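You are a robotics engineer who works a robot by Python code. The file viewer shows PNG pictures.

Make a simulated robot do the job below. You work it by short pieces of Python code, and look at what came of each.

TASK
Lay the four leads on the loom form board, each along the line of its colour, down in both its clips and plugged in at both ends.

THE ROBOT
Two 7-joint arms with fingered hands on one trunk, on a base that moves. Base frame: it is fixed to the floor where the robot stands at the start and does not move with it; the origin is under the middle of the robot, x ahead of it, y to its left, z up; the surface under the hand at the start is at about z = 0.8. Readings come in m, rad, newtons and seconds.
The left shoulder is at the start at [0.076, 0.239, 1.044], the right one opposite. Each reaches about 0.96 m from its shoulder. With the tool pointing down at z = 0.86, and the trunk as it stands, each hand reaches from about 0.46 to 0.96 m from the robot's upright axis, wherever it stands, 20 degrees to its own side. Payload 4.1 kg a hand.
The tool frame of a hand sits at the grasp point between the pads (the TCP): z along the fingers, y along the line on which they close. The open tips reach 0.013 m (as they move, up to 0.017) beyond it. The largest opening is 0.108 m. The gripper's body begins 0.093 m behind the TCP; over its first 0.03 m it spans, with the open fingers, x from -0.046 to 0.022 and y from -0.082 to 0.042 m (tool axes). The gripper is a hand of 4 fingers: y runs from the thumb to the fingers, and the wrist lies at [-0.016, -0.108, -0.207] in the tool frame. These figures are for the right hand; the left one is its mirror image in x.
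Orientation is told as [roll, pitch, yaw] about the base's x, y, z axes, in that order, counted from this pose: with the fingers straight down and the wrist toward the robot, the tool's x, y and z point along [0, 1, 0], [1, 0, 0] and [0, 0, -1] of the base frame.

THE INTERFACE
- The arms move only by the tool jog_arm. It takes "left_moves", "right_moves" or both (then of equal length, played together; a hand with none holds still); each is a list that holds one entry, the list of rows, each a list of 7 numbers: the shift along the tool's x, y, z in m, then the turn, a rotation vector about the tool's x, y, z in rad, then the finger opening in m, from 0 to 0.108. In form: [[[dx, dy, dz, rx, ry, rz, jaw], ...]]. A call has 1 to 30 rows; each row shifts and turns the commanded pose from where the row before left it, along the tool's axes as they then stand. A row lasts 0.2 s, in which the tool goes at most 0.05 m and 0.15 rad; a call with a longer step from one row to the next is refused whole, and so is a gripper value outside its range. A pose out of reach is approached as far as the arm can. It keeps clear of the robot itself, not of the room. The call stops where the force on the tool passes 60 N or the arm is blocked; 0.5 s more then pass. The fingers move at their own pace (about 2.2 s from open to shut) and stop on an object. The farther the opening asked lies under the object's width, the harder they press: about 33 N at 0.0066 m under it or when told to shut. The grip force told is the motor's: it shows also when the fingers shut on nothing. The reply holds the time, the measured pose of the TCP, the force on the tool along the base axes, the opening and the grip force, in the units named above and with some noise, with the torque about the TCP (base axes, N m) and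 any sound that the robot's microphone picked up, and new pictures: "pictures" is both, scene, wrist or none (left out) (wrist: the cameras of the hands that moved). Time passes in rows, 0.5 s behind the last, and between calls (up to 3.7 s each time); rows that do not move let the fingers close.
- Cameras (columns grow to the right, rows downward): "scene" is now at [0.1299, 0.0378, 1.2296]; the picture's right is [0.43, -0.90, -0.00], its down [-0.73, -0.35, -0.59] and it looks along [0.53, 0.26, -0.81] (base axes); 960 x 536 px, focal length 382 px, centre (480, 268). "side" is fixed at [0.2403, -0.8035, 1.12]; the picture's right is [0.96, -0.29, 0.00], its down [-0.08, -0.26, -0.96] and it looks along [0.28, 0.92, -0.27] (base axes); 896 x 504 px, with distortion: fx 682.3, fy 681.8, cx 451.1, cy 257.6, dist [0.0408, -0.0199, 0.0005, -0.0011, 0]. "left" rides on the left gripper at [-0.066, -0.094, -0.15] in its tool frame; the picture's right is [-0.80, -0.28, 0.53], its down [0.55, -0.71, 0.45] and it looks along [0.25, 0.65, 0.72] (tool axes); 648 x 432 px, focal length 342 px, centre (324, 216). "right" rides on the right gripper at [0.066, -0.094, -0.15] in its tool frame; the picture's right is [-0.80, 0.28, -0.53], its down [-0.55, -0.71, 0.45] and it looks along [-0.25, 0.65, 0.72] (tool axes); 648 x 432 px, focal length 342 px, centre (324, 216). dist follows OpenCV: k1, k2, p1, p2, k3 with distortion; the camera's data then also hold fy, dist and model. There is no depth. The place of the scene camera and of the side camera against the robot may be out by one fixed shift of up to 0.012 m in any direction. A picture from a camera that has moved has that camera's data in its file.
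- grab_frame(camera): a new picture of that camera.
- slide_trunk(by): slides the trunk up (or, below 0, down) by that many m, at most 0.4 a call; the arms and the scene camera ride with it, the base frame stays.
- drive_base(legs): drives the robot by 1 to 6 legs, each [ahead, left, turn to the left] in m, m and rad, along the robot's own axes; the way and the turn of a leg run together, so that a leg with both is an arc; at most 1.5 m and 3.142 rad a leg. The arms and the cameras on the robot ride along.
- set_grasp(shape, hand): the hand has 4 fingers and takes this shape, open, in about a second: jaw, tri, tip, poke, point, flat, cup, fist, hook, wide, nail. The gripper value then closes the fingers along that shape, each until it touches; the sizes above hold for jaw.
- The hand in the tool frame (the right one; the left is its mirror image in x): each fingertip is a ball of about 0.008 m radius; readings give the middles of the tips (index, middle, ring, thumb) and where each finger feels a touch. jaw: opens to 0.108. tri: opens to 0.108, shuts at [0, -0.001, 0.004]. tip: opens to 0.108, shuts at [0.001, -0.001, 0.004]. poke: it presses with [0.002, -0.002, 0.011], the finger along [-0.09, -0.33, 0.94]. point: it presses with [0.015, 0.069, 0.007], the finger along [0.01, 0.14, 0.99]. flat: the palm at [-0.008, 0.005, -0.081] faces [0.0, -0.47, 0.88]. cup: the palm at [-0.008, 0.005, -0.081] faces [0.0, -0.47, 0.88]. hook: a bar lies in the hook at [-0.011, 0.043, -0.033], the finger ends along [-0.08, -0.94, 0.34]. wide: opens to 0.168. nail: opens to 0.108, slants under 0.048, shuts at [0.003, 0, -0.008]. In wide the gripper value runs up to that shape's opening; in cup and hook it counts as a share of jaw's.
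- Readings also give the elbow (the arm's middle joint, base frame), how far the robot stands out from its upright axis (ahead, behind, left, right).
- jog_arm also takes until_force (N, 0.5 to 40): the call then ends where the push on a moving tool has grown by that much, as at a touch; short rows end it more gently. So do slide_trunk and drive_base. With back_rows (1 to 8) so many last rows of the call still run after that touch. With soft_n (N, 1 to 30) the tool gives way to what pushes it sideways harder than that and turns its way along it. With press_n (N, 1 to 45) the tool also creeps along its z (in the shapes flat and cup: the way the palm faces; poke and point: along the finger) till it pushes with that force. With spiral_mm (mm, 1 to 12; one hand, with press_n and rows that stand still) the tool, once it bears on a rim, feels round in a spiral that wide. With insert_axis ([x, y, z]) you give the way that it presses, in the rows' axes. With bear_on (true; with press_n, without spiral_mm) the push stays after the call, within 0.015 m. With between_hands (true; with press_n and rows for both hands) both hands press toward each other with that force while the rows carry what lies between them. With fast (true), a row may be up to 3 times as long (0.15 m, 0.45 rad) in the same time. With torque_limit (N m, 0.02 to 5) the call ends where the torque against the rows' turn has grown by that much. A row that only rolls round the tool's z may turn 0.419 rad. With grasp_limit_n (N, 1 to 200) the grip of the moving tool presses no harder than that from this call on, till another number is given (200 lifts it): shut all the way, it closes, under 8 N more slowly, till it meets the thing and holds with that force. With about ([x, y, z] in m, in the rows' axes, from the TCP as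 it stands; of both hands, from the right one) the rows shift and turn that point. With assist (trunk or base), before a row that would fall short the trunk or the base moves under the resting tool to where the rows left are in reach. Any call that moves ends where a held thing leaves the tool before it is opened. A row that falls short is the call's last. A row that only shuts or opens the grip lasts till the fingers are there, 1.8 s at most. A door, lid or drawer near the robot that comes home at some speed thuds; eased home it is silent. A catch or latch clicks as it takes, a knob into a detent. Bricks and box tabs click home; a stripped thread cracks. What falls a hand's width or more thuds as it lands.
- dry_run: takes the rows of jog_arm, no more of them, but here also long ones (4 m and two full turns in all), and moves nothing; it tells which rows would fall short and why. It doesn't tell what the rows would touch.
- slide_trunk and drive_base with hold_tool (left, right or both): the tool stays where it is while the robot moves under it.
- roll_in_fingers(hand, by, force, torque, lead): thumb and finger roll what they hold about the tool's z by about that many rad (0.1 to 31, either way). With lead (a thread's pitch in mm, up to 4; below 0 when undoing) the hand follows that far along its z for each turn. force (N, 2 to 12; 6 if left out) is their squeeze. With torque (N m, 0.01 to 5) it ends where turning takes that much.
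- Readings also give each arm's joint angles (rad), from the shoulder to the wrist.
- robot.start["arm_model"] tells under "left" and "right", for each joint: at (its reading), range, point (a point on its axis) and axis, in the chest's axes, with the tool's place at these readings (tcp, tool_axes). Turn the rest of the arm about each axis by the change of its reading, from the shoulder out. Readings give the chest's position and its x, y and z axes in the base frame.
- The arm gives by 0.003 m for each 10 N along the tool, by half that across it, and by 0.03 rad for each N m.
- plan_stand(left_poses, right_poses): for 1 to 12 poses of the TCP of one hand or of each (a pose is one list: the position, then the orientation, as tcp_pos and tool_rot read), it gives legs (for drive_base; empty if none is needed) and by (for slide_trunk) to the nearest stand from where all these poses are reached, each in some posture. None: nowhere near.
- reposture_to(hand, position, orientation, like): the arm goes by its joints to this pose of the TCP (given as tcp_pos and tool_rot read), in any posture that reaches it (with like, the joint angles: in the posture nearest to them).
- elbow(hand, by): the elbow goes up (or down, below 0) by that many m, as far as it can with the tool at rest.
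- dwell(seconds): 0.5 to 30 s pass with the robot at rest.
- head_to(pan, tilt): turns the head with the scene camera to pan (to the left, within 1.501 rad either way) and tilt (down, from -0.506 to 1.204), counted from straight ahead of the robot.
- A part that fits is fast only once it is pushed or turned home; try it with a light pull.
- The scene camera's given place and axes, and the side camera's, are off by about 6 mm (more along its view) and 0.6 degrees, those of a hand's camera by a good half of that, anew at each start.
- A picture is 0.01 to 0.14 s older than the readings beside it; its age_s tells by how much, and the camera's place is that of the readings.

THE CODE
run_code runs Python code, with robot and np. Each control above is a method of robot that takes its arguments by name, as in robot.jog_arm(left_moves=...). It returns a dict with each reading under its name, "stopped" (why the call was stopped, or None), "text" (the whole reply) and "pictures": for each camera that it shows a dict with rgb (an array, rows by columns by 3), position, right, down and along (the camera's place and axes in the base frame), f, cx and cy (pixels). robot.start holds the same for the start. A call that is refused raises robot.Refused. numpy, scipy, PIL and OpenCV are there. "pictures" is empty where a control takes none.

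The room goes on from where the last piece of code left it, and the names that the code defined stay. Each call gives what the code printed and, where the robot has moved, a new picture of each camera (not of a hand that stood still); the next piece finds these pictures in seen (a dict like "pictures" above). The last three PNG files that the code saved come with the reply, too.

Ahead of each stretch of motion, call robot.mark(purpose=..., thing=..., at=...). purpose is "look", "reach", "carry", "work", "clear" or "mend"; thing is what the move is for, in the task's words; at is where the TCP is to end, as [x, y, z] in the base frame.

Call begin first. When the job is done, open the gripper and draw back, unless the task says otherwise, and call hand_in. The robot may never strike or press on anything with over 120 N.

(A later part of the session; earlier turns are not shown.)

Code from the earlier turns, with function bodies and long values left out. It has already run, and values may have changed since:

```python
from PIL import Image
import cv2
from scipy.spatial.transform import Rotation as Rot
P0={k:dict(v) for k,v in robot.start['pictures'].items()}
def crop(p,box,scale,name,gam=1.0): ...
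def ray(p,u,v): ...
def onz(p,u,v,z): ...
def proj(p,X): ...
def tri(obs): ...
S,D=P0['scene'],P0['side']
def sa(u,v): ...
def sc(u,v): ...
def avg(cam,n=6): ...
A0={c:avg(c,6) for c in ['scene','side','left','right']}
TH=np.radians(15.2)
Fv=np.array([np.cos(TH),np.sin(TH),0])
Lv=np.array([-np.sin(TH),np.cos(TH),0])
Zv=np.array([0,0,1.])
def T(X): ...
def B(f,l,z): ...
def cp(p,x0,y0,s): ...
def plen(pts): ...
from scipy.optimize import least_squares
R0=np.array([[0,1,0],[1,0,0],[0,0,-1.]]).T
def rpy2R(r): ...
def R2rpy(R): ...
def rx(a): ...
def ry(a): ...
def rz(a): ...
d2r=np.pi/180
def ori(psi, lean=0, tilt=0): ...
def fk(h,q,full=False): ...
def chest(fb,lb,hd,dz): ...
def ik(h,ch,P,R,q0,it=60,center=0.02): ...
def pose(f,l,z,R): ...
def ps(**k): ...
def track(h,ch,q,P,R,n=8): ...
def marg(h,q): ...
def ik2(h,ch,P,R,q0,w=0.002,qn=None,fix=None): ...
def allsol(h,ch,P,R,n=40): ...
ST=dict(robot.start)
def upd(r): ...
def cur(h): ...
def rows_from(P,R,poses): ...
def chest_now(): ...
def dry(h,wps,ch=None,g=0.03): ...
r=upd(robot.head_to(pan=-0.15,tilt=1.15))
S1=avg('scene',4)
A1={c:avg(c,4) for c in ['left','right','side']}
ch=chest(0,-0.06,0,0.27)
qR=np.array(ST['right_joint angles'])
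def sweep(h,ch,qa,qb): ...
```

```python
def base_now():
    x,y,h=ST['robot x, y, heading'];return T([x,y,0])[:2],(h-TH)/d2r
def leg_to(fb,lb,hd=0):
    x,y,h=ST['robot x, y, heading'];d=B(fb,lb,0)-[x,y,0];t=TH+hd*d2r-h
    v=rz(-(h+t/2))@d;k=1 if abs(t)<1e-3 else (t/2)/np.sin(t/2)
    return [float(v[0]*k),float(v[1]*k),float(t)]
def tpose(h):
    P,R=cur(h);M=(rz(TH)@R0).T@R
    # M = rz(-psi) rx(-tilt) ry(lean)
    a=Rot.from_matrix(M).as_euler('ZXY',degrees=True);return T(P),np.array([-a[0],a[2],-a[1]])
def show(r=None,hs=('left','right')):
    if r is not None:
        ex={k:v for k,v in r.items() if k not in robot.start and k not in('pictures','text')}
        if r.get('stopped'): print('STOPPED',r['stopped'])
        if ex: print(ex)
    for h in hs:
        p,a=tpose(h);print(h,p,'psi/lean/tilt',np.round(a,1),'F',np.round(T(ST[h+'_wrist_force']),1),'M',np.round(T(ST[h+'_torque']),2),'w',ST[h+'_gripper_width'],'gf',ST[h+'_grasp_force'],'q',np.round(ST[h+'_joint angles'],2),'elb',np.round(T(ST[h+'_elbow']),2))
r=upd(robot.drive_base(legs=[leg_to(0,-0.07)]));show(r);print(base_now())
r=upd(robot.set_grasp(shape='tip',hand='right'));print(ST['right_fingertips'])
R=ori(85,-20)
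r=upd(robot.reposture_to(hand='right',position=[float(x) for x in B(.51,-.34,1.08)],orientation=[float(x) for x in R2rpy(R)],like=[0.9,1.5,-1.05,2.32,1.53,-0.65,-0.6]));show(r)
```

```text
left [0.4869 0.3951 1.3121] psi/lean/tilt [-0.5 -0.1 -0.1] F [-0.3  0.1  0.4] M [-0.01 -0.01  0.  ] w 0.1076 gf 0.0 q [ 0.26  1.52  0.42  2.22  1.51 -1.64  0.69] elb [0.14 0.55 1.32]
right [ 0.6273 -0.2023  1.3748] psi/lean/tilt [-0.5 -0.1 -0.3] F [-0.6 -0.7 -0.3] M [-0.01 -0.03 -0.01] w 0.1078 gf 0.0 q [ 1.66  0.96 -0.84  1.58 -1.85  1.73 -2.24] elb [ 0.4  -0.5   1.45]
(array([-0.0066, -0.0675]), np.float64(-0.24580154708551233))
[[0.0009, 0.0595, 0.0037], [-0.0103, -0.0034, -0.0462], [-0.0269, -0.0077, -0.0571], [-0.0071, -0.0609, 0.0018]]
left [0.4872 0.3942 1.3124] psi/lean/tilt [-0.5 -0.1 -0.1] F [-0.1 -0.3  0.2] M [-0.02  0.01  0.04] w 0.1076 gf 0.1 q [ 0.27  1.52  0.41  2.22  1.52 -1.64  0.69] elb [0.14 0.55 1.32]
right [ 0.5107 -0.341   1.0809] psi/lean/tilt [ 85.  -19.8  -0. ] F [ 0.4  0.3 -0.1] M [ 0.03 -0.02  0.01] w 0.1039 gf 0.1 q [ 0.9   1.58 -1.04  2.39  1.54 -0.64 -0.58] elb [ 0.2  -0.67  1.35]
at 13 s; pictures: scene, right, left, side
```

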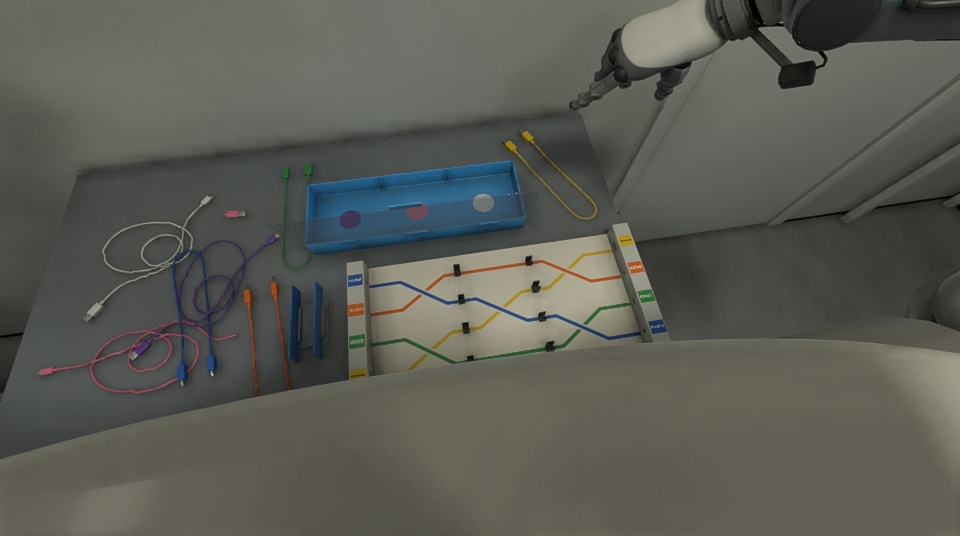

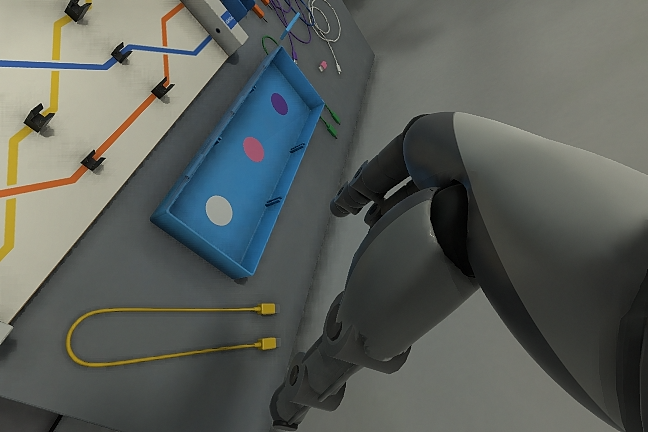

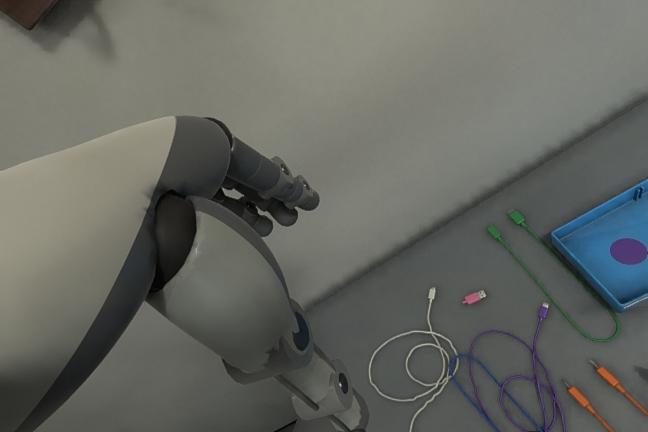

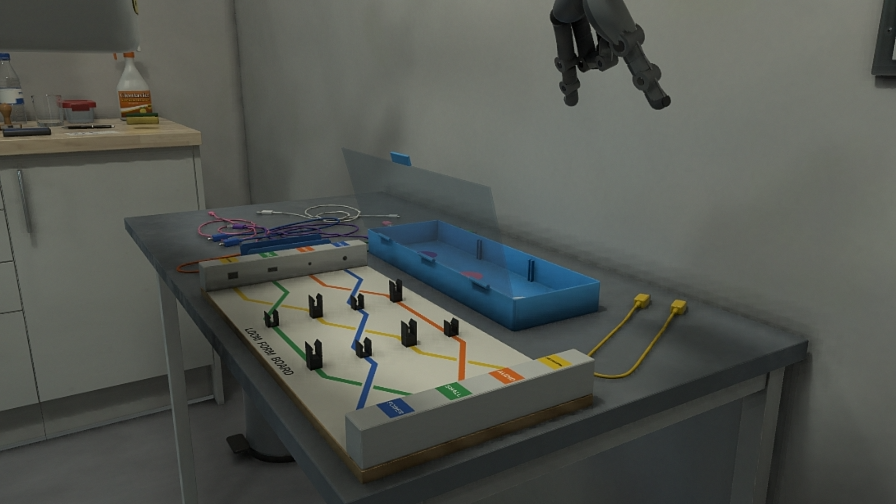

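```python
from scipy.ndimage import map_coordinates
def avg(cam,n=4):
    ims=[];ps_=[]
    for i in range(n):
        p=robot.grab_frame(camera=cam)['pictures'][cam];ims.append(p['rgb'].astype(np.float32));ps_.append(p)
    q=dict(p);q['rgb']=np.clip(np.mean(ims,0)+0.5,0,255).astype(np.uint8);q['cam']=cam
    for k in('position','right','down','along'): q[k]=np.mean([x[k] for x in ps_],0)
    q['sd']=np.std([x['position'] for x in ps_],0)
    return q
A2={c:avg(c,4) for c in ['scene','left','right','side']};print(A2['right']['sd'])
S1['cam']='scene'
for D_ in (A0,A1):
    for c in D_: D_[c]['cam']=c
CAL={c:np.zeros(6) for c in ['scene','side','left','right']}
def cal(p,C=None):
    x=(C or CAL)[p['cam']];M=np.array([p['right'],p['down'],p['along']]).T
    u,s_,vt=np.linalg.svd(M);M=u@vt
    q=dict(p);q['position']=np.array(p['position'])+M@x[:3];M=M@Rot.from_rotvec(x[3:]).as_matrix()
    q['right'],q['down'],q['along']=M.T;return q
# board: f0,l0,z,yaw, row pitch, outer bend, clip centre, clip half
BP=np.array([.321,-.153,.8225,0,.055,.175,.068,.0265])
ROUTE={'blue':[3,2,1,0],'orange':[2,3,3,2],'green':[1,0,0,1],'yellow':[0,1,2,3]}
def bw(X,bp=None):
    bp=BP if bp is None else bp
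    X=np.atleast_2d(X);return np.squeeze((X@rz(TH+bp[3]).T)+B(bp[0],bp[1],bp[2]))
def poly(c,bp=None):
    bp=BP if bp is None else bp
    r=[(i-1.5)*bp[4] for i in ROUTE[c]];a,k,h=bp[5:8]
    return np.array([[r[0],.232,0],[r[0],a,0],[r[1],k+h,0],[r[1],k-h,0],[r[2],-k+h,0],[r[2],-k-h,0],[r[3],-a,0],[r[3],-.232,0]])
def hue_ok(rgb,c):
    hsv=cv2.cvtColor(np.uint8([[rgb]]),cv2.COLOR_RGB2HSV)[0,0];h=int(hsv[0])*2
    lo,hi={'blue':(200,235),'orange':(12,34),'green':(105,160),'yellow':(42,62)}[c];return lo<=h<=hi and hsv[1]>70
def lineobs(p,w=0.009,skip=()):
    q=cal(p);im=p['rgb'].astype(float);H,W=im.shape[:2];out=[]
    for c in ROUTE:
        if c in skip: continue
        pl=poly(c)
        for i in range(7):
            a,b=pl[i],pl[i+1];L=np.linalg.norm(b-a);d=(b-a)/L;n=np.array([-d[1],d[0],0])
            for t in np.arange(.007,L-.006,.004):
                X=a+d*t;s=np.linspace(-w,w,37);Xs=bw(X+s[:,None]*n)
                if ((Xs-q['position'])@q['along']).min()<.03: continue
                uv=proj(q,Xs)
                if uv.min()<3 or uv[:,0].max()>W-4 or uv[:,1].max()>H-4: continue
                pr=np.stack([map_coordinates(im[...,k],[uv[:,1],uv[:,0]],order=1) for k in range(3)],1)
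                e0,e1=pr[:3].mean(0),pr[-3:].mean(0)
                if np.abs(e0-e1).max()>10 or e0.min()<70 or e0.max()-e0.min()>40: continue
                dd=np.abs(pr-(e0+e1)/2).sum(1);m=dd.max()
                if m<70 or not hue_ok(pr[dd.argmax()],c): continue
                ww=np.clip(dd/m-.3,0,.4);wid=(dd>m/2).sum()*(s[1]-s[0])
                if not .0035<wid<.009: continue
                out.append((c,i,(uv*ww[:,None]).sum(0)/ww.sum(),wid))
    return out
VIEWS=[A0['scene'],S1,A2['scene'],A2['side'],A2['right']]
PTS=[]  # (name, picture, u, v) free landmarks
def fitcal(verbose=True,redo=True):
    global BP
    if redo:
        for p in VIEWS:
            if not p.get('keep'): p['obs']=lineobs(p,p.get('w',0.011),p.get('skip',()))
    cams=list(CAL);names=sorted({n for n,*_ in PTS})
    X0=[tri([(cal(p),u,v) for n,p,u,v in PTS if n==m])[0] for m in names]
    nv=len(VIEWS)
    def f(x,ret=False):
        bp=x[:8];C={c:x[8+6*i:14+6*i] for i,c in enumerate(cams)};res=[];per=[];pv=x[32:32+6*nv].reshape(-1,6);XX=x[32+6*nv:].reshape(-1,3)
        Q={}
        for p,e in zip(VIEWS,pv):
            C2=dict(C);C2[p['cam']]=C[p['cam']]+e;q=cal(p,C2);Q[id(p)]=q;r=[]
            uvs={c:poly(c,bp) for c in ROUTE}
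            if p['obs']:
                A=bw(np.array([uvs[c][i] for c,i,_,_ in p['obs']]),bp);Bb=bw(np.array([uvs[c][i+1] for c,i,_,_ in p['obs']]),bp)
                if 'und' not in p or len(p['und'])!=len(p['obs']) or p.get('undid')!=id(p['obs']):
                    pp=dict(p,position=np.zeros(3),right=[1,0,0],down=[0,1,0],along=[0,0,1]);p['und']=np.array([ray(pp,*o[2])[1] for o in p['obs']]);p['undid']=id(p['obs'])
                d=p['und']@np.array([q['right'],q['down'],q['along']]);N=np.cross(A-q['position'],Bb-q['position']);N/=np.linalg.norm(N,axis=1)[:,None]
                r=(d*N).sum(1)*q['f'];res.append(r/0.6)
            per.append(np.round(np.median(np.abs(r)),2) if len(r) else None)
        rp=[]
        for n,p,u,v in PTS:
            q=Q.get(id(p)) or cal(p,C);rp.append(proj(q,XX[names.index(n)])-[u,v])
        if rp: res.append(np.ravel(rp)/0.5)
        res=np.concatenate(res);res=np.sign(res)*np.sqrt(2*(np.sqrt(1+res**2)-1))
        pri=np.concatenate([C[c]/([.008]*3+[.008]*3 if c in('scene','side') else [.0025]*3+[.004]*3) for c in cams]+[(pv/([.0005]*3+[.0015]*3)).ravel()])
        if ret: return per,dict(zip(names,XX)),np.array(rp),pv
        return np.r_[res,pri]
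    x0=np.r_[BP,np.concatenate([CAL[c] for c in cams]),np.zeros(6*nv),np.ravel(X0)]
    s=least_squares(f,x0,x_scale=0.001,max_nfev=30);BP=s.x[:8].copy()
    for i,c in enumerate(cams): CAL[c]=s.x[8+6*i:14+6*i].copy()
    per,LM,rp,pv=f(s.x,True);sd=np.sqrt(np.diag(np.linalg.inv(s.jac.T@s.jac)))
    if verbose:
        print('n',[len(p['obs']) for p in VIEWS],'res',[float(x) if x is not None else None for x in per]);print('BP',BP,'sd',sd[:8])
        for c in cams: print(c,CAL[c])
        if len(rp): print('pt rms',np.sqrt((rp**2).mean()),np.abs(rp).max())
    return LM
for i in range(3): fitcal(i==2)
crop(A2['right'],(0,0,200,200),6,'a.png',0.6)
crop(A2['right'],(230,285,300,365),12,'b.png',0.7)
```

```text
[0. 0. 0.]
n [305, 268, 247, 173, 126] res [0.04, 0.04, 0.04, 0.05, 0.04]
BP [ 0.3235 -0.1508  0.8129  0.003   0.0546  0.1747  0.068   0.026 ] sd [0.0019 0.0018 0.0032 0.0029 0.0002 0.0006 0.0003 0.0002]
scene [-0.0005  0.0059  0.0121  0.0084  0.0017 -0.0007]
side [-0.0024  0.0052  0.0007 -0.004   0.0024 -0.003 ]
left [0. 0. 0. 0. 0. 0.]
right [ 0.0027  0.0005 -0.0001  0.0002  0.0042  0.0016]
at 13 s; pictures: a.png, b.png
```

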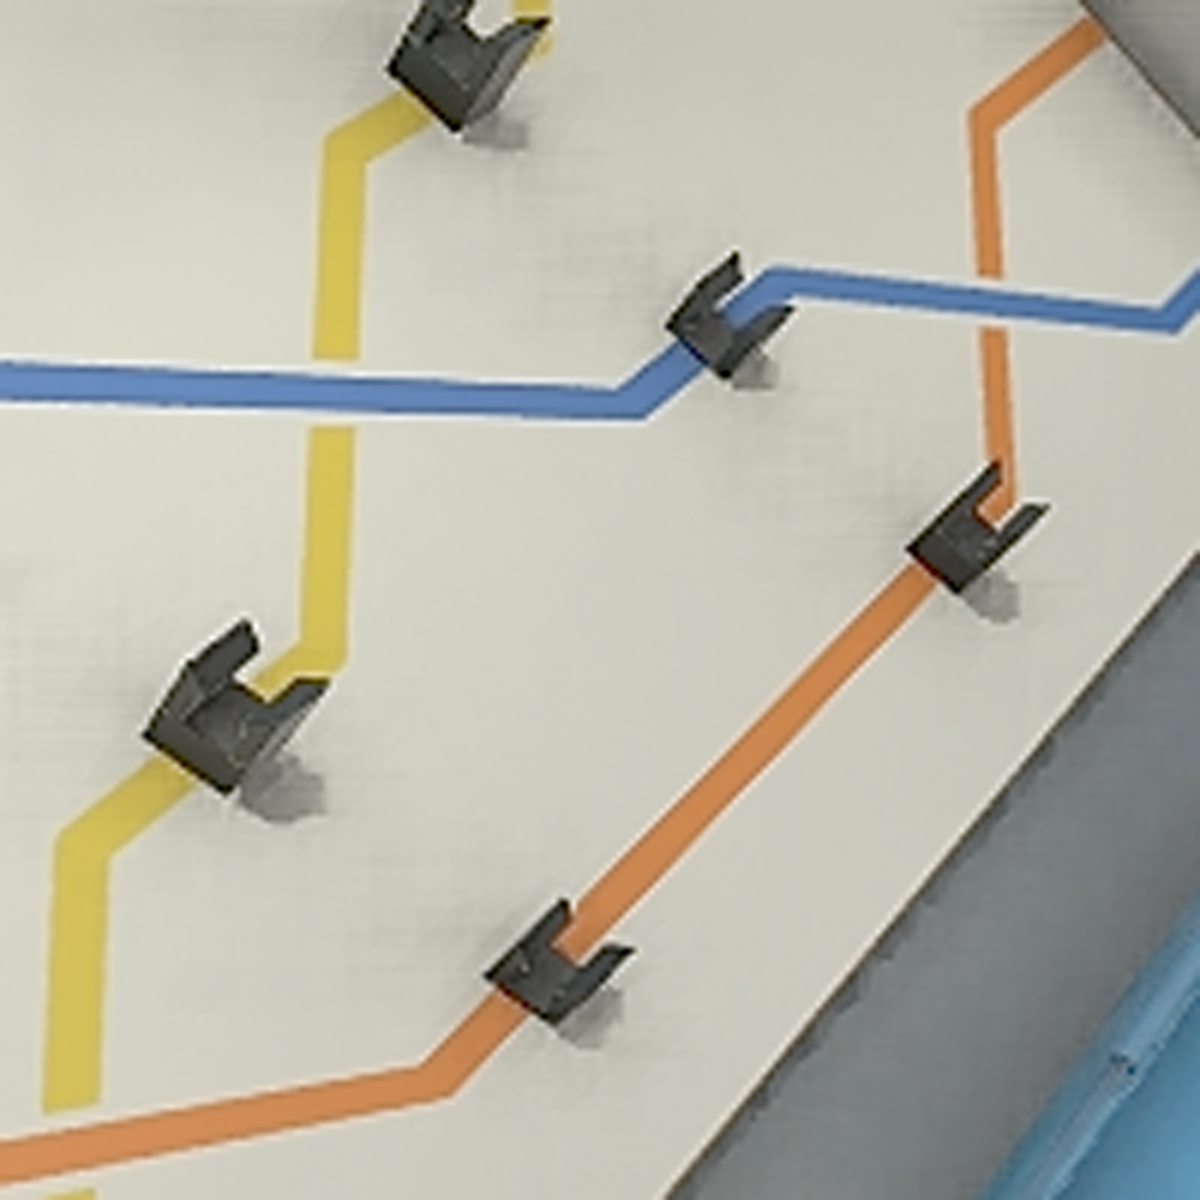

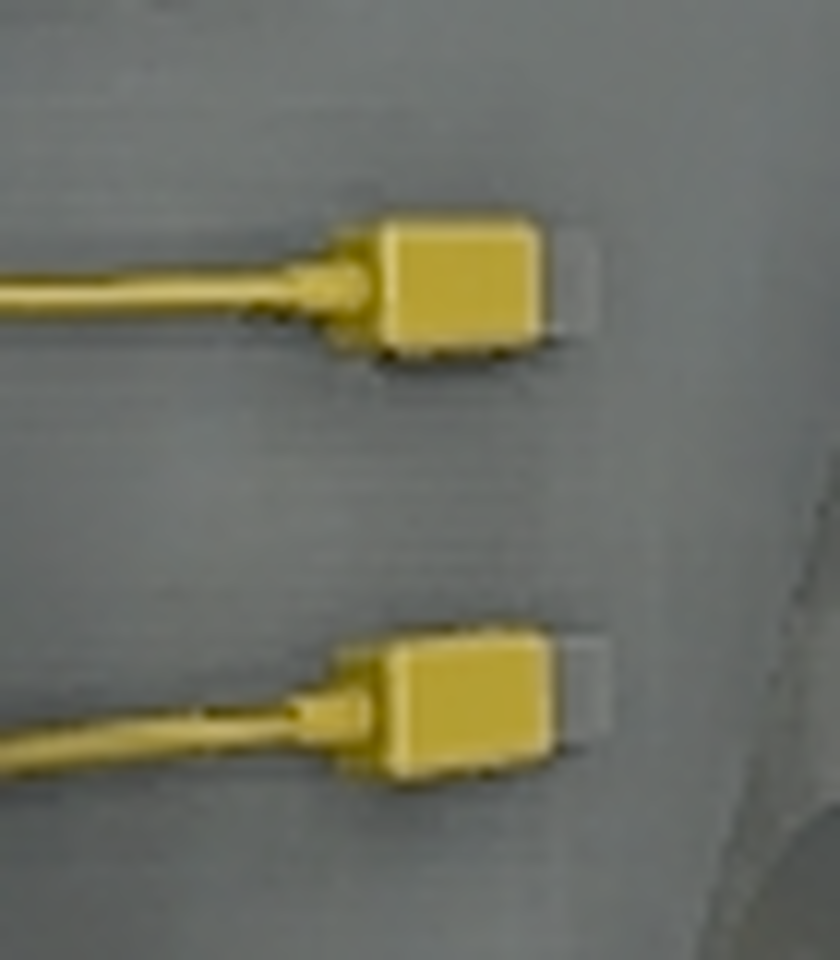

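```python
from scipy.spatial import ConvexHull
from scipy.optimize import minimize
def boxpts(c,R,dim):
    s=np.array([[i,j,k] for i in(-1,1) for j in(-1,1) for k in(-1,1)])*np.array(dim)/2
    return c+s@R.T
EDG=[(a,b) for a in range(8) for b in range(a+1,8) if bin(a^b).count('1')==1]
def ring(c,R,x,r): a=np.linspace(0,2*np.pi,12,endpoint=False);return c+np.stack([np.full(12,x),r*np.cos(a),r*np.sin(a)],1)@R.T
def chroma(im,col):
    im=im.astype(float);r,g,b=im[...,0],im[...,1],im[...,2];s=(r+g+b)/3+25
    return {'yellow':((r+g)/2-b)/s,'orange':(r-b)/s,'green':(g-(r+b)/2)/s,'blue':(b-r)/s}[col]
def sdpoly(P,G):
    h=ConvexHull(P);return (G@h.equations[:,:2].T+h.equations[:,2]).max(1)
def plugR(yaw,pitch=0,roll=0): return rz(TH+yaw*d2r)@ry(-pitch*d2r)@rx(roll*d2r)
def fitplug(views,col,x0,free,rad=0.022,occl=None):
    # x: f,l,z(centre),yaw,pitch,roll,L,W,H
    x0=np.array(x0,float);data=[]
    for p in views:
        q=cal(p);c=B(*x0[:3]);uv=proj(q,c);k=q['f']*rad/((c-q['position'])@q['along'])
        U,V=np.meshgrid(np.arange(int(uv[0]-k),int(uv[0]+k)+1),np.arange(int(uv[1]-k),int(uv[1]+k)+1))
        H,W=p['rgb'].shape[:2];ok=((U-uv[0])**2+(V-uv[1])**2<k*k)&(U>=0)&(V>=0)&(U<W)&(V<H);U,V=U[ok],V[ok]
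        ch=chroma(p['rgb'],col)[V,U];lo,hi=np.percentile(ch,25),np.percentile(ch,93)
        data.append((q,np.stack([U,V],1).astype(float),np.clip((ch-lo)/(hi-lo),0,1)))
    def f(y):
        x=x0.copy();x[free]=y;c=B(*x[:3]);R=plugR(*x[3:6]);res=[]
        for q,G,m in data:
            d=sdpoly(proj(q,boxpts(c,R,x[6:9]-.0004)),G)
            d=np.minimum(d,sdpoly(proj(q,np.vstack([ring(c,R,-x[6]/2,.0036),ring(c,R,-x[6]/2-.011,.0025)])),G))
            res.append(1/(1+np.exp(np.clip(d/0.55,-30,30)))-m)
        return np.concatenate(res)
    sc_=np.array([1e-3]*3+[3]*3+[1e-3]*3)[free]
    s=least_squares(f,x0[free],x_scale=sc_,diff_step=None,loss='soft_l1',f_scale=.3,max_nfev=40);x=x0.copy();x[free]=s.x;return x
def overlay(p,boxes=(),pts=(),center=None,half=40,scale=8,gam=0.7,lines=()):
    q=cal(p);uv=proj(q,center);x0,y0=int(uv[0]-half),int(uv[1]-half)
    im=cv2.copyMakeBorder(p['rgb'],400,400,400,400,cv2.BORDER_CONSTANT)[y0+400:y0+400+2*half,x0+400:x0+400+2*half]
    a=cv2.resize((255*(im/255.)**gam).astype(np.uint8),None,fx=scale,fy=scale,interpolation=cv2.INTER_CUBIC)
    m=lambda X:np.round((np.atleast_2d(proj(q,X))-[x0,y0]+.5)*scale-.5).astype(int)
    for b in boxes:
        u=m(b)
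        for i,j in EDG: cv2.line(a,tuple(map(int,u[i])),tuple(map(int,u[j])),(255,0,0),1,cv2.LINE_AA)
    for L in lines: cv2.polylines(a,[m(L).astype(np.int32)],False,(0,255,255),1,cv2.LINE_AA)
    for X in pts: cv2.drawMarker(a,tuple(map(int,m(X)[0])),(255,0,255),cv2.MARKER_CROSS,12,1)
    p['last']=(x0,y0,scale);return a
def pbox(x): return boxpts(B(*x[:3]),plugR(*x[3:6]),x[6:9])
def save(name,*ims):
    h=max(i.shape[0] for i in ims);Image.fromarray(np.hstack([np.pad(i,((0,h-i.shape[0]),(0,4),(0,0))) for i in ims])).save(name)
vs=[A0['right'],A1['right'],A2['right']]
g=T(tri([(cal(A0['right']),210,255),(cal(A2['right']),268,344)])[0]);g2=T(tri([(cal(A0['right']),174,260),(cal(A2['right']),267,309)])[0]);print(g,g2)
YR=fitplug(vs,'yellow',[*g,30,0,0,.024,.015,.013],[0,1,2,3,6,7,8]);YL=fitplug(vs,'yellow',[*g2,27,0,0,.024,.015,.013],[0,1,2,3,6,7,8]);print(YR,YL)
save('a.png',*[overlay(p,[pbox(YR),pbox(YL)],center=B(*(YR[:3]+YL[:3])/2),half=36,scale=6) for p in vs])
print('wall',T(onz(cal(A2['scene']),580,113,.801)),T(onz(cal(A2['scene']),78,174,.801)),T(onz(cal(A0['right']),299,251,.801)))
```

```text
[ 0.7122 -0.2855  0.8158] [ 0.6907 -0.2435  0.8154]
[ 0.7122 -0.2851  0.8132 27.1911  0.      0.      0.0251  0.0145  0.01  ] [ 0.6906 -0.2432  0.8134 26.879   0.      0.      0.0254  0.0144  0.0098]
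wall [ 0.7728 -0.4232  0.801 ] [0.7698 0.6906 0.801 ] [ 0.7721 -0.4254  0.801 ]
at 13 s; pictures: a.png
```

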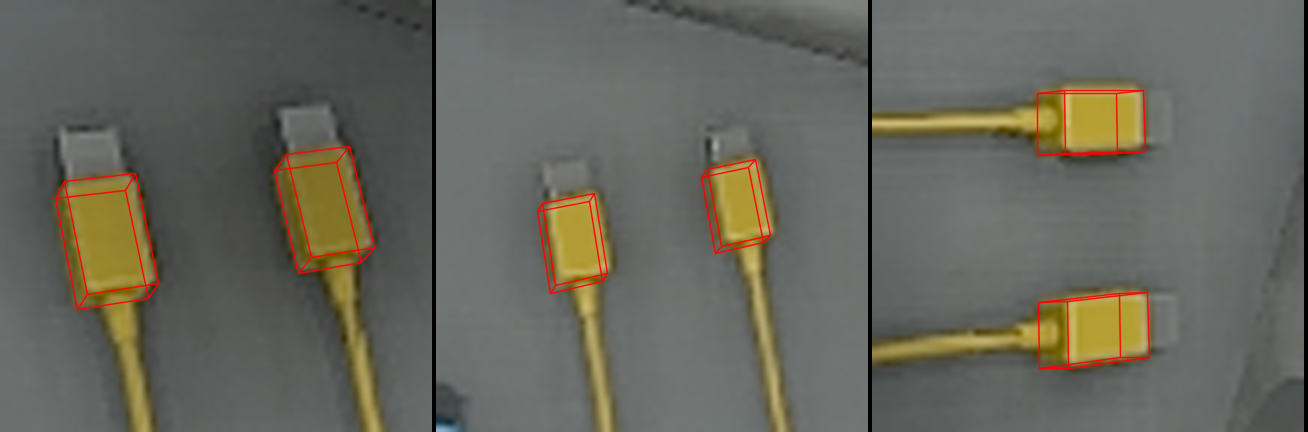

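```python
from scipy.interpolate import PchipInterpolator
GR={'left':0.108,'right':0.108}
def W(f,l,z,psi,lean=0,tilt=0,g=None): return (B(f,l,z),ori(psi,lean,tilt),g)
def path(h,wps,v=0.035,w=0.12,n=None,start=None):
    P,R=cur(h) if start is None else start
    Ps=[P]+[x[0] for x in wps];Rs=[R]+[x[1] for x in wps];G=[GR[h]]
    for x in wps: G.append(G[-1] if x[2] is None else x[2])
    cost=[max(np.linalg.norm(Ps[i+1]-Ps[i])/v,Rot.from_matrix(Rs[i].T@Rs[i+1]).magnitude()/w,abs(G[i+1]-G[i])/0.012,1e-3) for i in range(len(wps))]
    t=np.r_[0,np.cumsum(cost)]
    Q=[Rot.from_matrix(r).as_quat() for r in Rs]
    for i in range(1,len(Q)):
        if Q[i]@Q[i-1]<0: Q[i]=-Q[i]
    sp=PchipInterpolator(t,np.c_[np.array(Ps),np.array(Q),G]);N=n or max(2,int(np.ceil(t[-1]))+2)
    while True:
        k=np.arange(N)+.5;e=min(2.5,N/2);vel=np.minimum(1,np.minimum(k,N-k)/e+.1);s=np.cumsum(vel)/vel.sum()*t[-1]
        out=[(y[:3],Rot.from_quat(y[3:7]).as_matrix(),float(np.clip(y[7],0,.108))) for y in sp(s)]
        rows=rows_from(P,R,out);a=np.array(rows)
        if np.linalg.norm(a[:,:3],axis=1).max()<.049 and np.linalg.norm(a[:,3:6],axis=1).max()<.148: return rows
        N+=1
def move(left=None,right=None,v=0.035,w=0.12,n=None,hold=0,check=True,quiet=False,**kw):
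    hs={h:x for h,x in(('left',left),('right',right)) if x}
    N=max(len(path(h,x,v,w,n)) for h,x in hs.items());rows={h:path(h,x,v,w,N) for h,x in hs.items()}
    for h in rows: rows[h]+=[[0.]*6+[rows[h][-1][6]]]*hold
    N+=hold;assert N<=30,N
    a={h+'_moves':[x] for h,x in rows.items()}
    if check:
        d=robot.dry_run(**a)
        if 'fall short' in d['text']: print(d['text']);raise RuntimeError('would fall short')
    r=upd(robot.jog_arm(**a,**kw))
    for h in rows: GR[h]=rows[h][-1][6]
    if not quiet: show(r,tuple(hs))
    return r
r=move(right=[W(.63,-.31,.98,105,-27,g=.06),W(.700,-.291,.885,117,-30,g=.032)])
print(r['text'][-900:])
A3={c:avg(c,3) for c in ['right']}
```

```text
{"right joints allow a turn about the tool's z of": [1.92, -3.84]}
right [ 0.6999 -0.2892  0.8845] psi/lean/tilt [116.9 -29.9  -0.2] F [-0.9 -0.3  0. ] M [0.01 0.03 0.01] w 0.0312 gf 0.0 q [ 0.88  0.84 -0.97  1.32  1.94 -0.99 -1.93] elb [ 0.35 -0.53  1.17]
, 1.518, 0.417, 2.218, 1.515, -1.641, 0.693]
left_elbow: [-0.0133, 0.5657, 1.3135]
right_tcp_pos: [0.7512, -0.0956, 0.8845]
right_tool_rot: [-0.522, 0.003, 2.306]
right_wrist_force: [-0.8, -0.5, 0.0]
right_torque: [0.0, 0.03, 0.01]
right_gripper_width: 0.0312
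right_grasp_force: 0.0
right_shape: tip
right_fingertips: [[-0.0007, 0.0235, 0.0051], [-0.0088, -0.0043, -0.0509], [-0.0275, -0.0087, -0.0603], [-0.0013, -0.0233, 0.0029]]
right_joint angles: [0.881, 0.838, -0.969, 1.319, 1.944, -0.988, -1.927]
right_elbow: [0.48, -0.4207, 1.1725]
right joints allow a turn about the tool's z of: [1.92, -3.84]
trunk travel left (down, up): [-0.819, 0.121]
robot x, y, heading: [0.0113, -0.0669, 0.261]
stands out: [0.733, 0.289, 0.695, 0.541]
chest position: [0.0187, -0.0638, 1.3087]
chest axes: [[0.9673, 0.2537, -0.0035], [-0.2537, 0.9673, -0.0008], [0.0032, 0.0016, 1.0]]
head pan, tilt: [-0.15, 1.15]
at 15 s; pictures: scene, right, side
```

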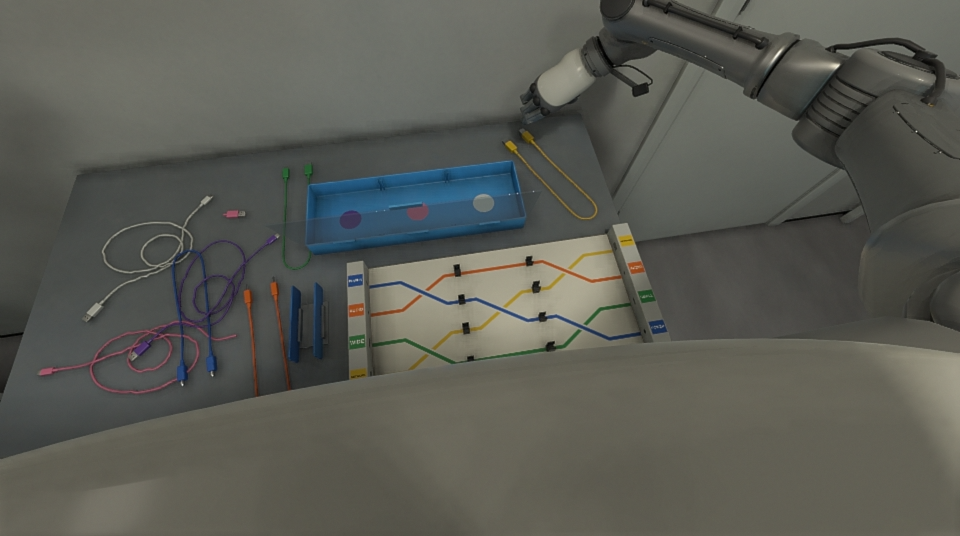

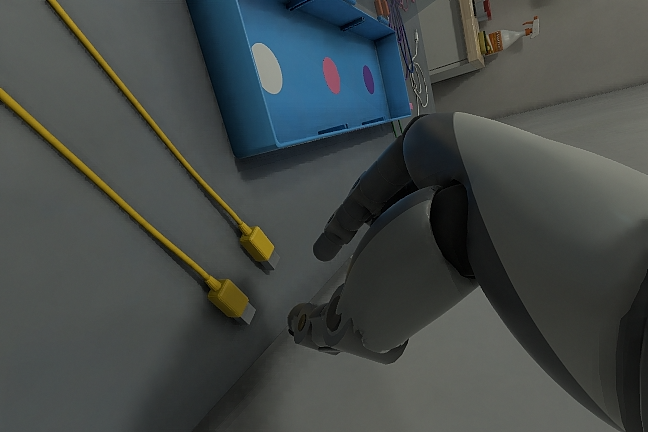

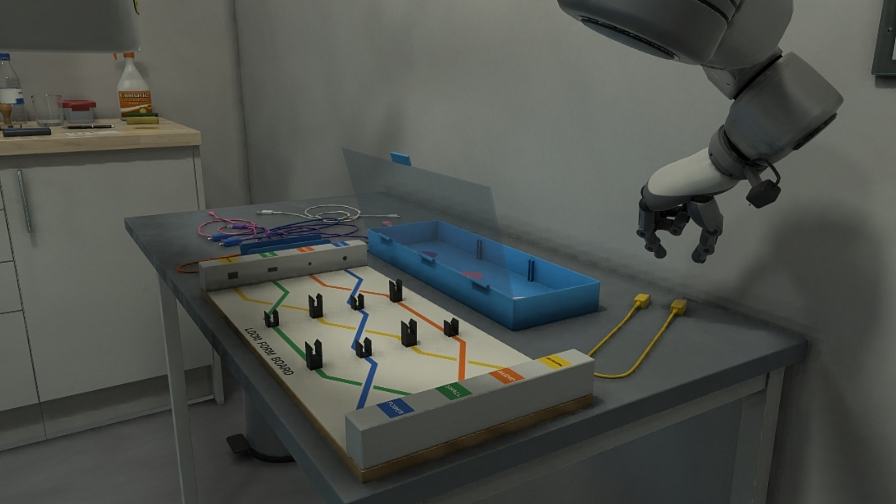

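```python
def tips(h):
    P,R=cur(h);return P+np.array(ST[h+'_fingertips'])@R.T
def circ(p,X,r=0.008):
    q=cal(p);d=X-q['position'];d/=np.linalg.norm(d);a=np.cross(d,[0,0,1.]);a/=np.linalg.norm(a);b=np.cross(d,a);t=np.linspace(0,2*np.pi,25)[:,None]
    return X+r*(np.cos(t)*a+np.sin(t)*b)
p=A3['right'];tp=tips('right')
save('a.png',overlay(p,[pbox(YR),pbox(YL)],center=(B(*YR[:3])+tp[0])/2,half=85,scale=7,gam=.6,lines=[circ(p,tp[0]),circ(p,tp[3])]))
def disc(p,X,r=0.03,col=None):
    q=cal(p);uv=proj(q,X);im=p['rgb'].astype(float);u,v=int(uv[0]),int(uv[1]);c=im[v-1:v+2,u-1:u+2].mean((0,1))
    d=np.abs(im/im.sum(2,keepdims=True).clip(1)-c/c.sum()).sum(2)
    return uv,c,d
for n,(u,v) in {'white':(219,211),'pink':(253,150),'purple':(279,104)}.items(): print(n,T(onz(cal(A2['right']),u,v,.806)))
```

```text
white [ 0.5592 -0.1588  0.806 ]
pink [ 0.5595 -0.0249  0.806 ]
purple [0.5605 0.1113 0.806 ]
at 15 s; pictures: a.png
```

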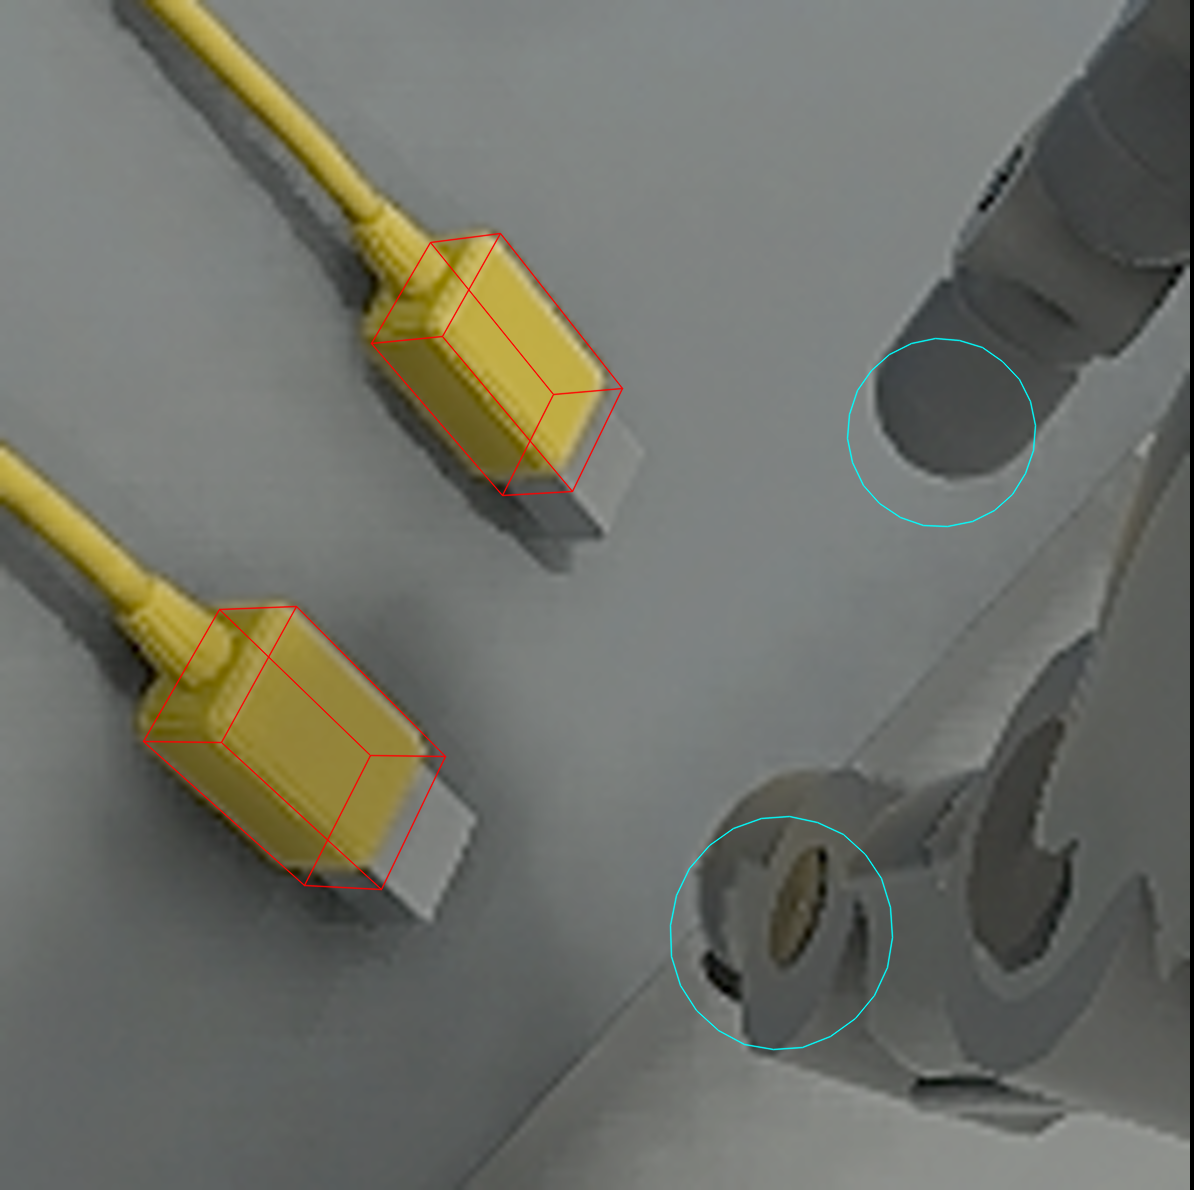

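```python
def disc_obs(p,f,l,z=0.806):
    q=cal(p);g=np.arange(-.028,.0281,.0005);FF,LL=np.meshgrid(f+g,l+g,indexing='ij')
    X=FF[...,None]*Fv+LL[...,None]*Lv+z*Zv;uv=proj(q,X.reshape(-1,3));H,W_=p['rgb'].shape[:2]
    if ((X-q['position'])@q['along']).min()<0.03: return None
    im=np.stack([map_coordinates(p['rgb'][...,k].astype(float),[uv[:,1],uv[:,0]],order=1) for k in range(3)],1).reshape(len(g),len(g),3)
    a=im[...,0]/im.sum(2).clip(1);n=len(g)//2;c=np.median(a[n-6:n+6,n-6:n+6]);b=np.percentile(a,30)
    if c-b<.04: return None
    m=(a>(c+b)/2).astype(np.uint8);k,lab=cv2.connectedComponents(m);m=lab==lab[n,n]
    cs=cv2.findContours(m.astype(np.uint8),cv2.RETR_EXTERNAL,cv2.CHAIN_APPROX_NONE)[0][0][:,0].astype(float)
    s=least_squares(lambda x:np.linalg.norm(cs-x[:2],axis=1)-x[2],[n,n,34],loss='soft_l1');rms=np.sqrt(np.mean(s.fun**2))*.5
    if rms>0.7 or not 30<s.x[2]<42: return None
    return proj(q,B(f+g[0]+s.x[1]*.0005,l+g[0]+s.x[0]*.0005,z)),s.x[2]*.5,rms
ALL=[A0['scene'],S1,A2['scene'],A0['right'],A1['right'],A2['right'],A3['right'],A0['left'],A1['left'],A2['left']]
for p in ALL:
    if all(p is not v for v in VIEWS): p['obs']=[];p['keep']=True;VIEWS.append(p)
vs=[A0['right'],A1['right'],A2['right'],A3['right']]
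for it in range(3):
    PTS=[]
    for n,(f,l) in {'white':(.5592,-.1588),'pink':(.5595,-.0249),'purple':(.5605,.1113)}.items():
        oo=[(n,p,*o[0]) for p in ALL for o in [disc_obs(p,f,l)] if o is not None]
        if len(oo)>1: PTS+=oo
    YR=fitplug(vs,'yellow',YR,[0,1,2,3,6,7,8]);YL=fitplug(vs,'yellow',YL,[0,1,2,3,6,7,8])
    for n,x in(('YR',YR),('YL',YL)):
        for p in vs+[A0['scene'],S1,A2['scene'],A2['side']]:
            x1=x.copy()
            if p['cam']=='side':
                c=cal(p);y=fitplug([p],'yellow',x1,[0,2])
            else: y=fitplug([p],'yellow',x1,[0,1])
            PTS.append((n,p,*proj(cal(p),B(*y[:3]))))
    LM=fitcal(it==2)
    YR[:3]=T(LM['YR']);YL[:3]=T(LM['YL'])
print({k:T(v) for k,v in LM.items()},len(PTS));print(YR,YL)
p=A3['right'];save('a.png',overlay(p,[pbox(YR),pbox(YL)],center=(B(*YR[:3])+tp[0])/2,half=85,scale=6,gam=.6,lines=[circ(p,tp[0]),circ(p,tp[3])]))
```

```text
n [304, 269, 248, 174, 126, 0, 0, 0, 0, 0, 0] res [0.04, 0.04, 0.04, 0.05, 0.05, None, None, None, None, None, None]
BP [ 0.3224 -0.1524  0.8142  0.0018  0.0545  0.1746  0.0679  0.0259] sd [0.001  0.001  0.0025 0.0023 0.0001 0.0005 0.0002 0.0002]
scene [0.0004 0.0052 0.0112 0.0071 0.0031 0.0003]
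side [-0.0036  0.0048 -0.0008 -0.0037  0.0036 -0.003 ]
left [ 0.  0. -0. -0.  0. -0.]
right [ 0.0022  0.0018 -0.0012  0.0005  0.0033  0.0041]
pt rms 0.15891232250491877 0.746866980046633
{'YL': array([ 0.6912, -0.2422,  0.8091]), 'YR': array([ 0.7131, -0.2847,  0.8087]), 'purple': array([0.5603, 0.1129, 0.8053])} 21
[ 0.7131 -0.2847  0.8087 27.0422  0.      0.      0.0249  0.014   0.0113] [ 0.6912 -0.2422  0.8091 27.3603  0.      0.      0.0248  0.0139  0.0112]
at 15 s; pictures: a.png
```

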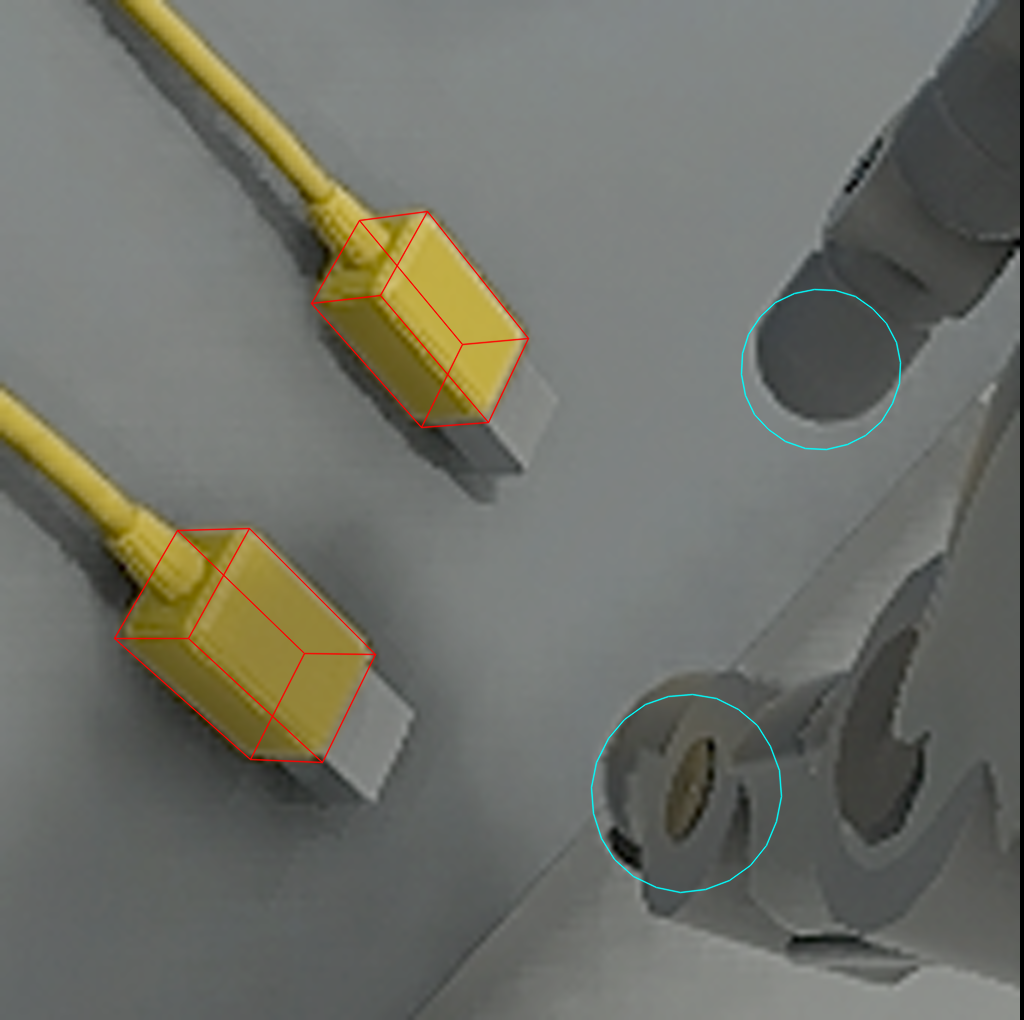

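```python
GO=np.array([0,0,0.004]);GT=4*d2r
def G(f,l,z,psi,lean=0,tilt=0,g=None):
    R=ori(psi,lean,tilt)@rx(-GT);return (B(f,l,z)-R@GO,R,g)
def gpose(h):
    P,R=cur(h);M=(rz(TH)@R0).T@R@rx(GT);a=Rot.from_matrix(M).as_euler('ZXY',degrees=True)
    return T(P+R@GO),np.array([-a[0],a[2],-a[1]])
def show(r=None,hs=('left','right')):
    if r is not None:
        ex={k:v for k,v in r.items() if k not in robot.start and k not in('pictures','text') and 'allow a turn' not in k}
        if r.get('stopped'): print('STOPPED',r['stopped'])
        if ex: print(ex)
    for h in hs:
        p,a=gpose(h);print(h,'G',p,np.round(a,1),'F',np.round(T(ST[h+'_wrist_force']),1),'M',np.round(T(ST[h+'_torque']),2),'w',ST[h+'_gripper_width'],'gf',ST[h+'_grasp_force'],'q',np.round(ST[h+'_joint angles'],2),'elb',np.round(T(ST[h+'_elbow']),2))
def line(h,d,n,g=None,hold=0,back=None,quiet=False,**kw):
    # straight shift d (table axes) in n rows
    P,R=cur(h);g=GR[h] if g is None else g;v=R.T@B(*d)/n
    rows=[[float(x) for x in v]+[0.,0.,0.,float(g)]]*n+[[0.]*6+[float(g)]]*hold
    if back is not None: rows+=[[float(x) for x in R.T@B(*back)]+[0.,0.,0.,float(g)]];kw['back_rows']=1
    r=upd(robot.jog_arm(**{h+'_moves':[rows]},**kw));GR[h]=g
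    if not quiet: show(r,(h,))
    return r
r=move(right=[G(.7125,-.285,.84,117,-30,g=.030),G(.7128,-.2849,.8185,117,-30,g=.028)])
print(T(tips('right')))
r=line('right',(0,0,-.012),12,until_force=2.5);print(T(tips('right')))
A4={'right':avg('right',3)}
p=A4['right'];tp=tips('right');save('a.png',overlay(p,[pbox(YR),pbox(YL)],center=B(*YR[:3]),half=70,scale=6,gam=.6,lines=[circ(p,tp[0]),circ(p,tp[3])]))
```

```text
right G [ 0.7162 -0.283   0.8158] [117.3 -30.2   0.1] F [ 0.5 -0.4 -0.8] M [-0.03  0.01 -0.02] w 0.0268 gf 0.0 q [ 0.88  0.64 -0.9   0.92  2.   -1.13 -2.22] elb [ 0.37 -0.47  1.14]
[[ 0.7062 -0.264   0.8173]
 [ 0.7024 -0.2994  0.8672]
 [ 0.715  -0.2986  0.8845]
 [ 0.7277 -0.3024  0.8155]]
STOPPED stopped in row 10 (right hand): the force on the tool changed by as much as was asked; the commanded pose now lies on the row's line, as far along as the tool got
{'right_touch': [None, None, None, [0.0022, -0.0267, 0.0128]], 'stopped in row 10 (right hand)': "the force on the tool changed by as much as was asked; the commanded pose now lies on the row's line, as far along as the tool got"}
right G [ 0.7127 -0.2851  0.81  ] [117.4 -30.1  -0.1] F [ 0.4 -0.1  0.2] M [ 0.01  0.02 -0.01] w 0.0275 gf 0.1 q [ 0.87  0.63 -0.89  0.9   2.   -1.13 -2.24] elb [ 0.38 -0.47  1.14]
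[[ 0.7026 -0.2661  0.8115]
 [ 0.6988 -0.3013  0.8616]
 [ 0.7114 -0.3004  0.8788]
 [ 0.7242 -0.3045  0.8099]]
at 19 s; pictures: scene, right, side, a.png
```

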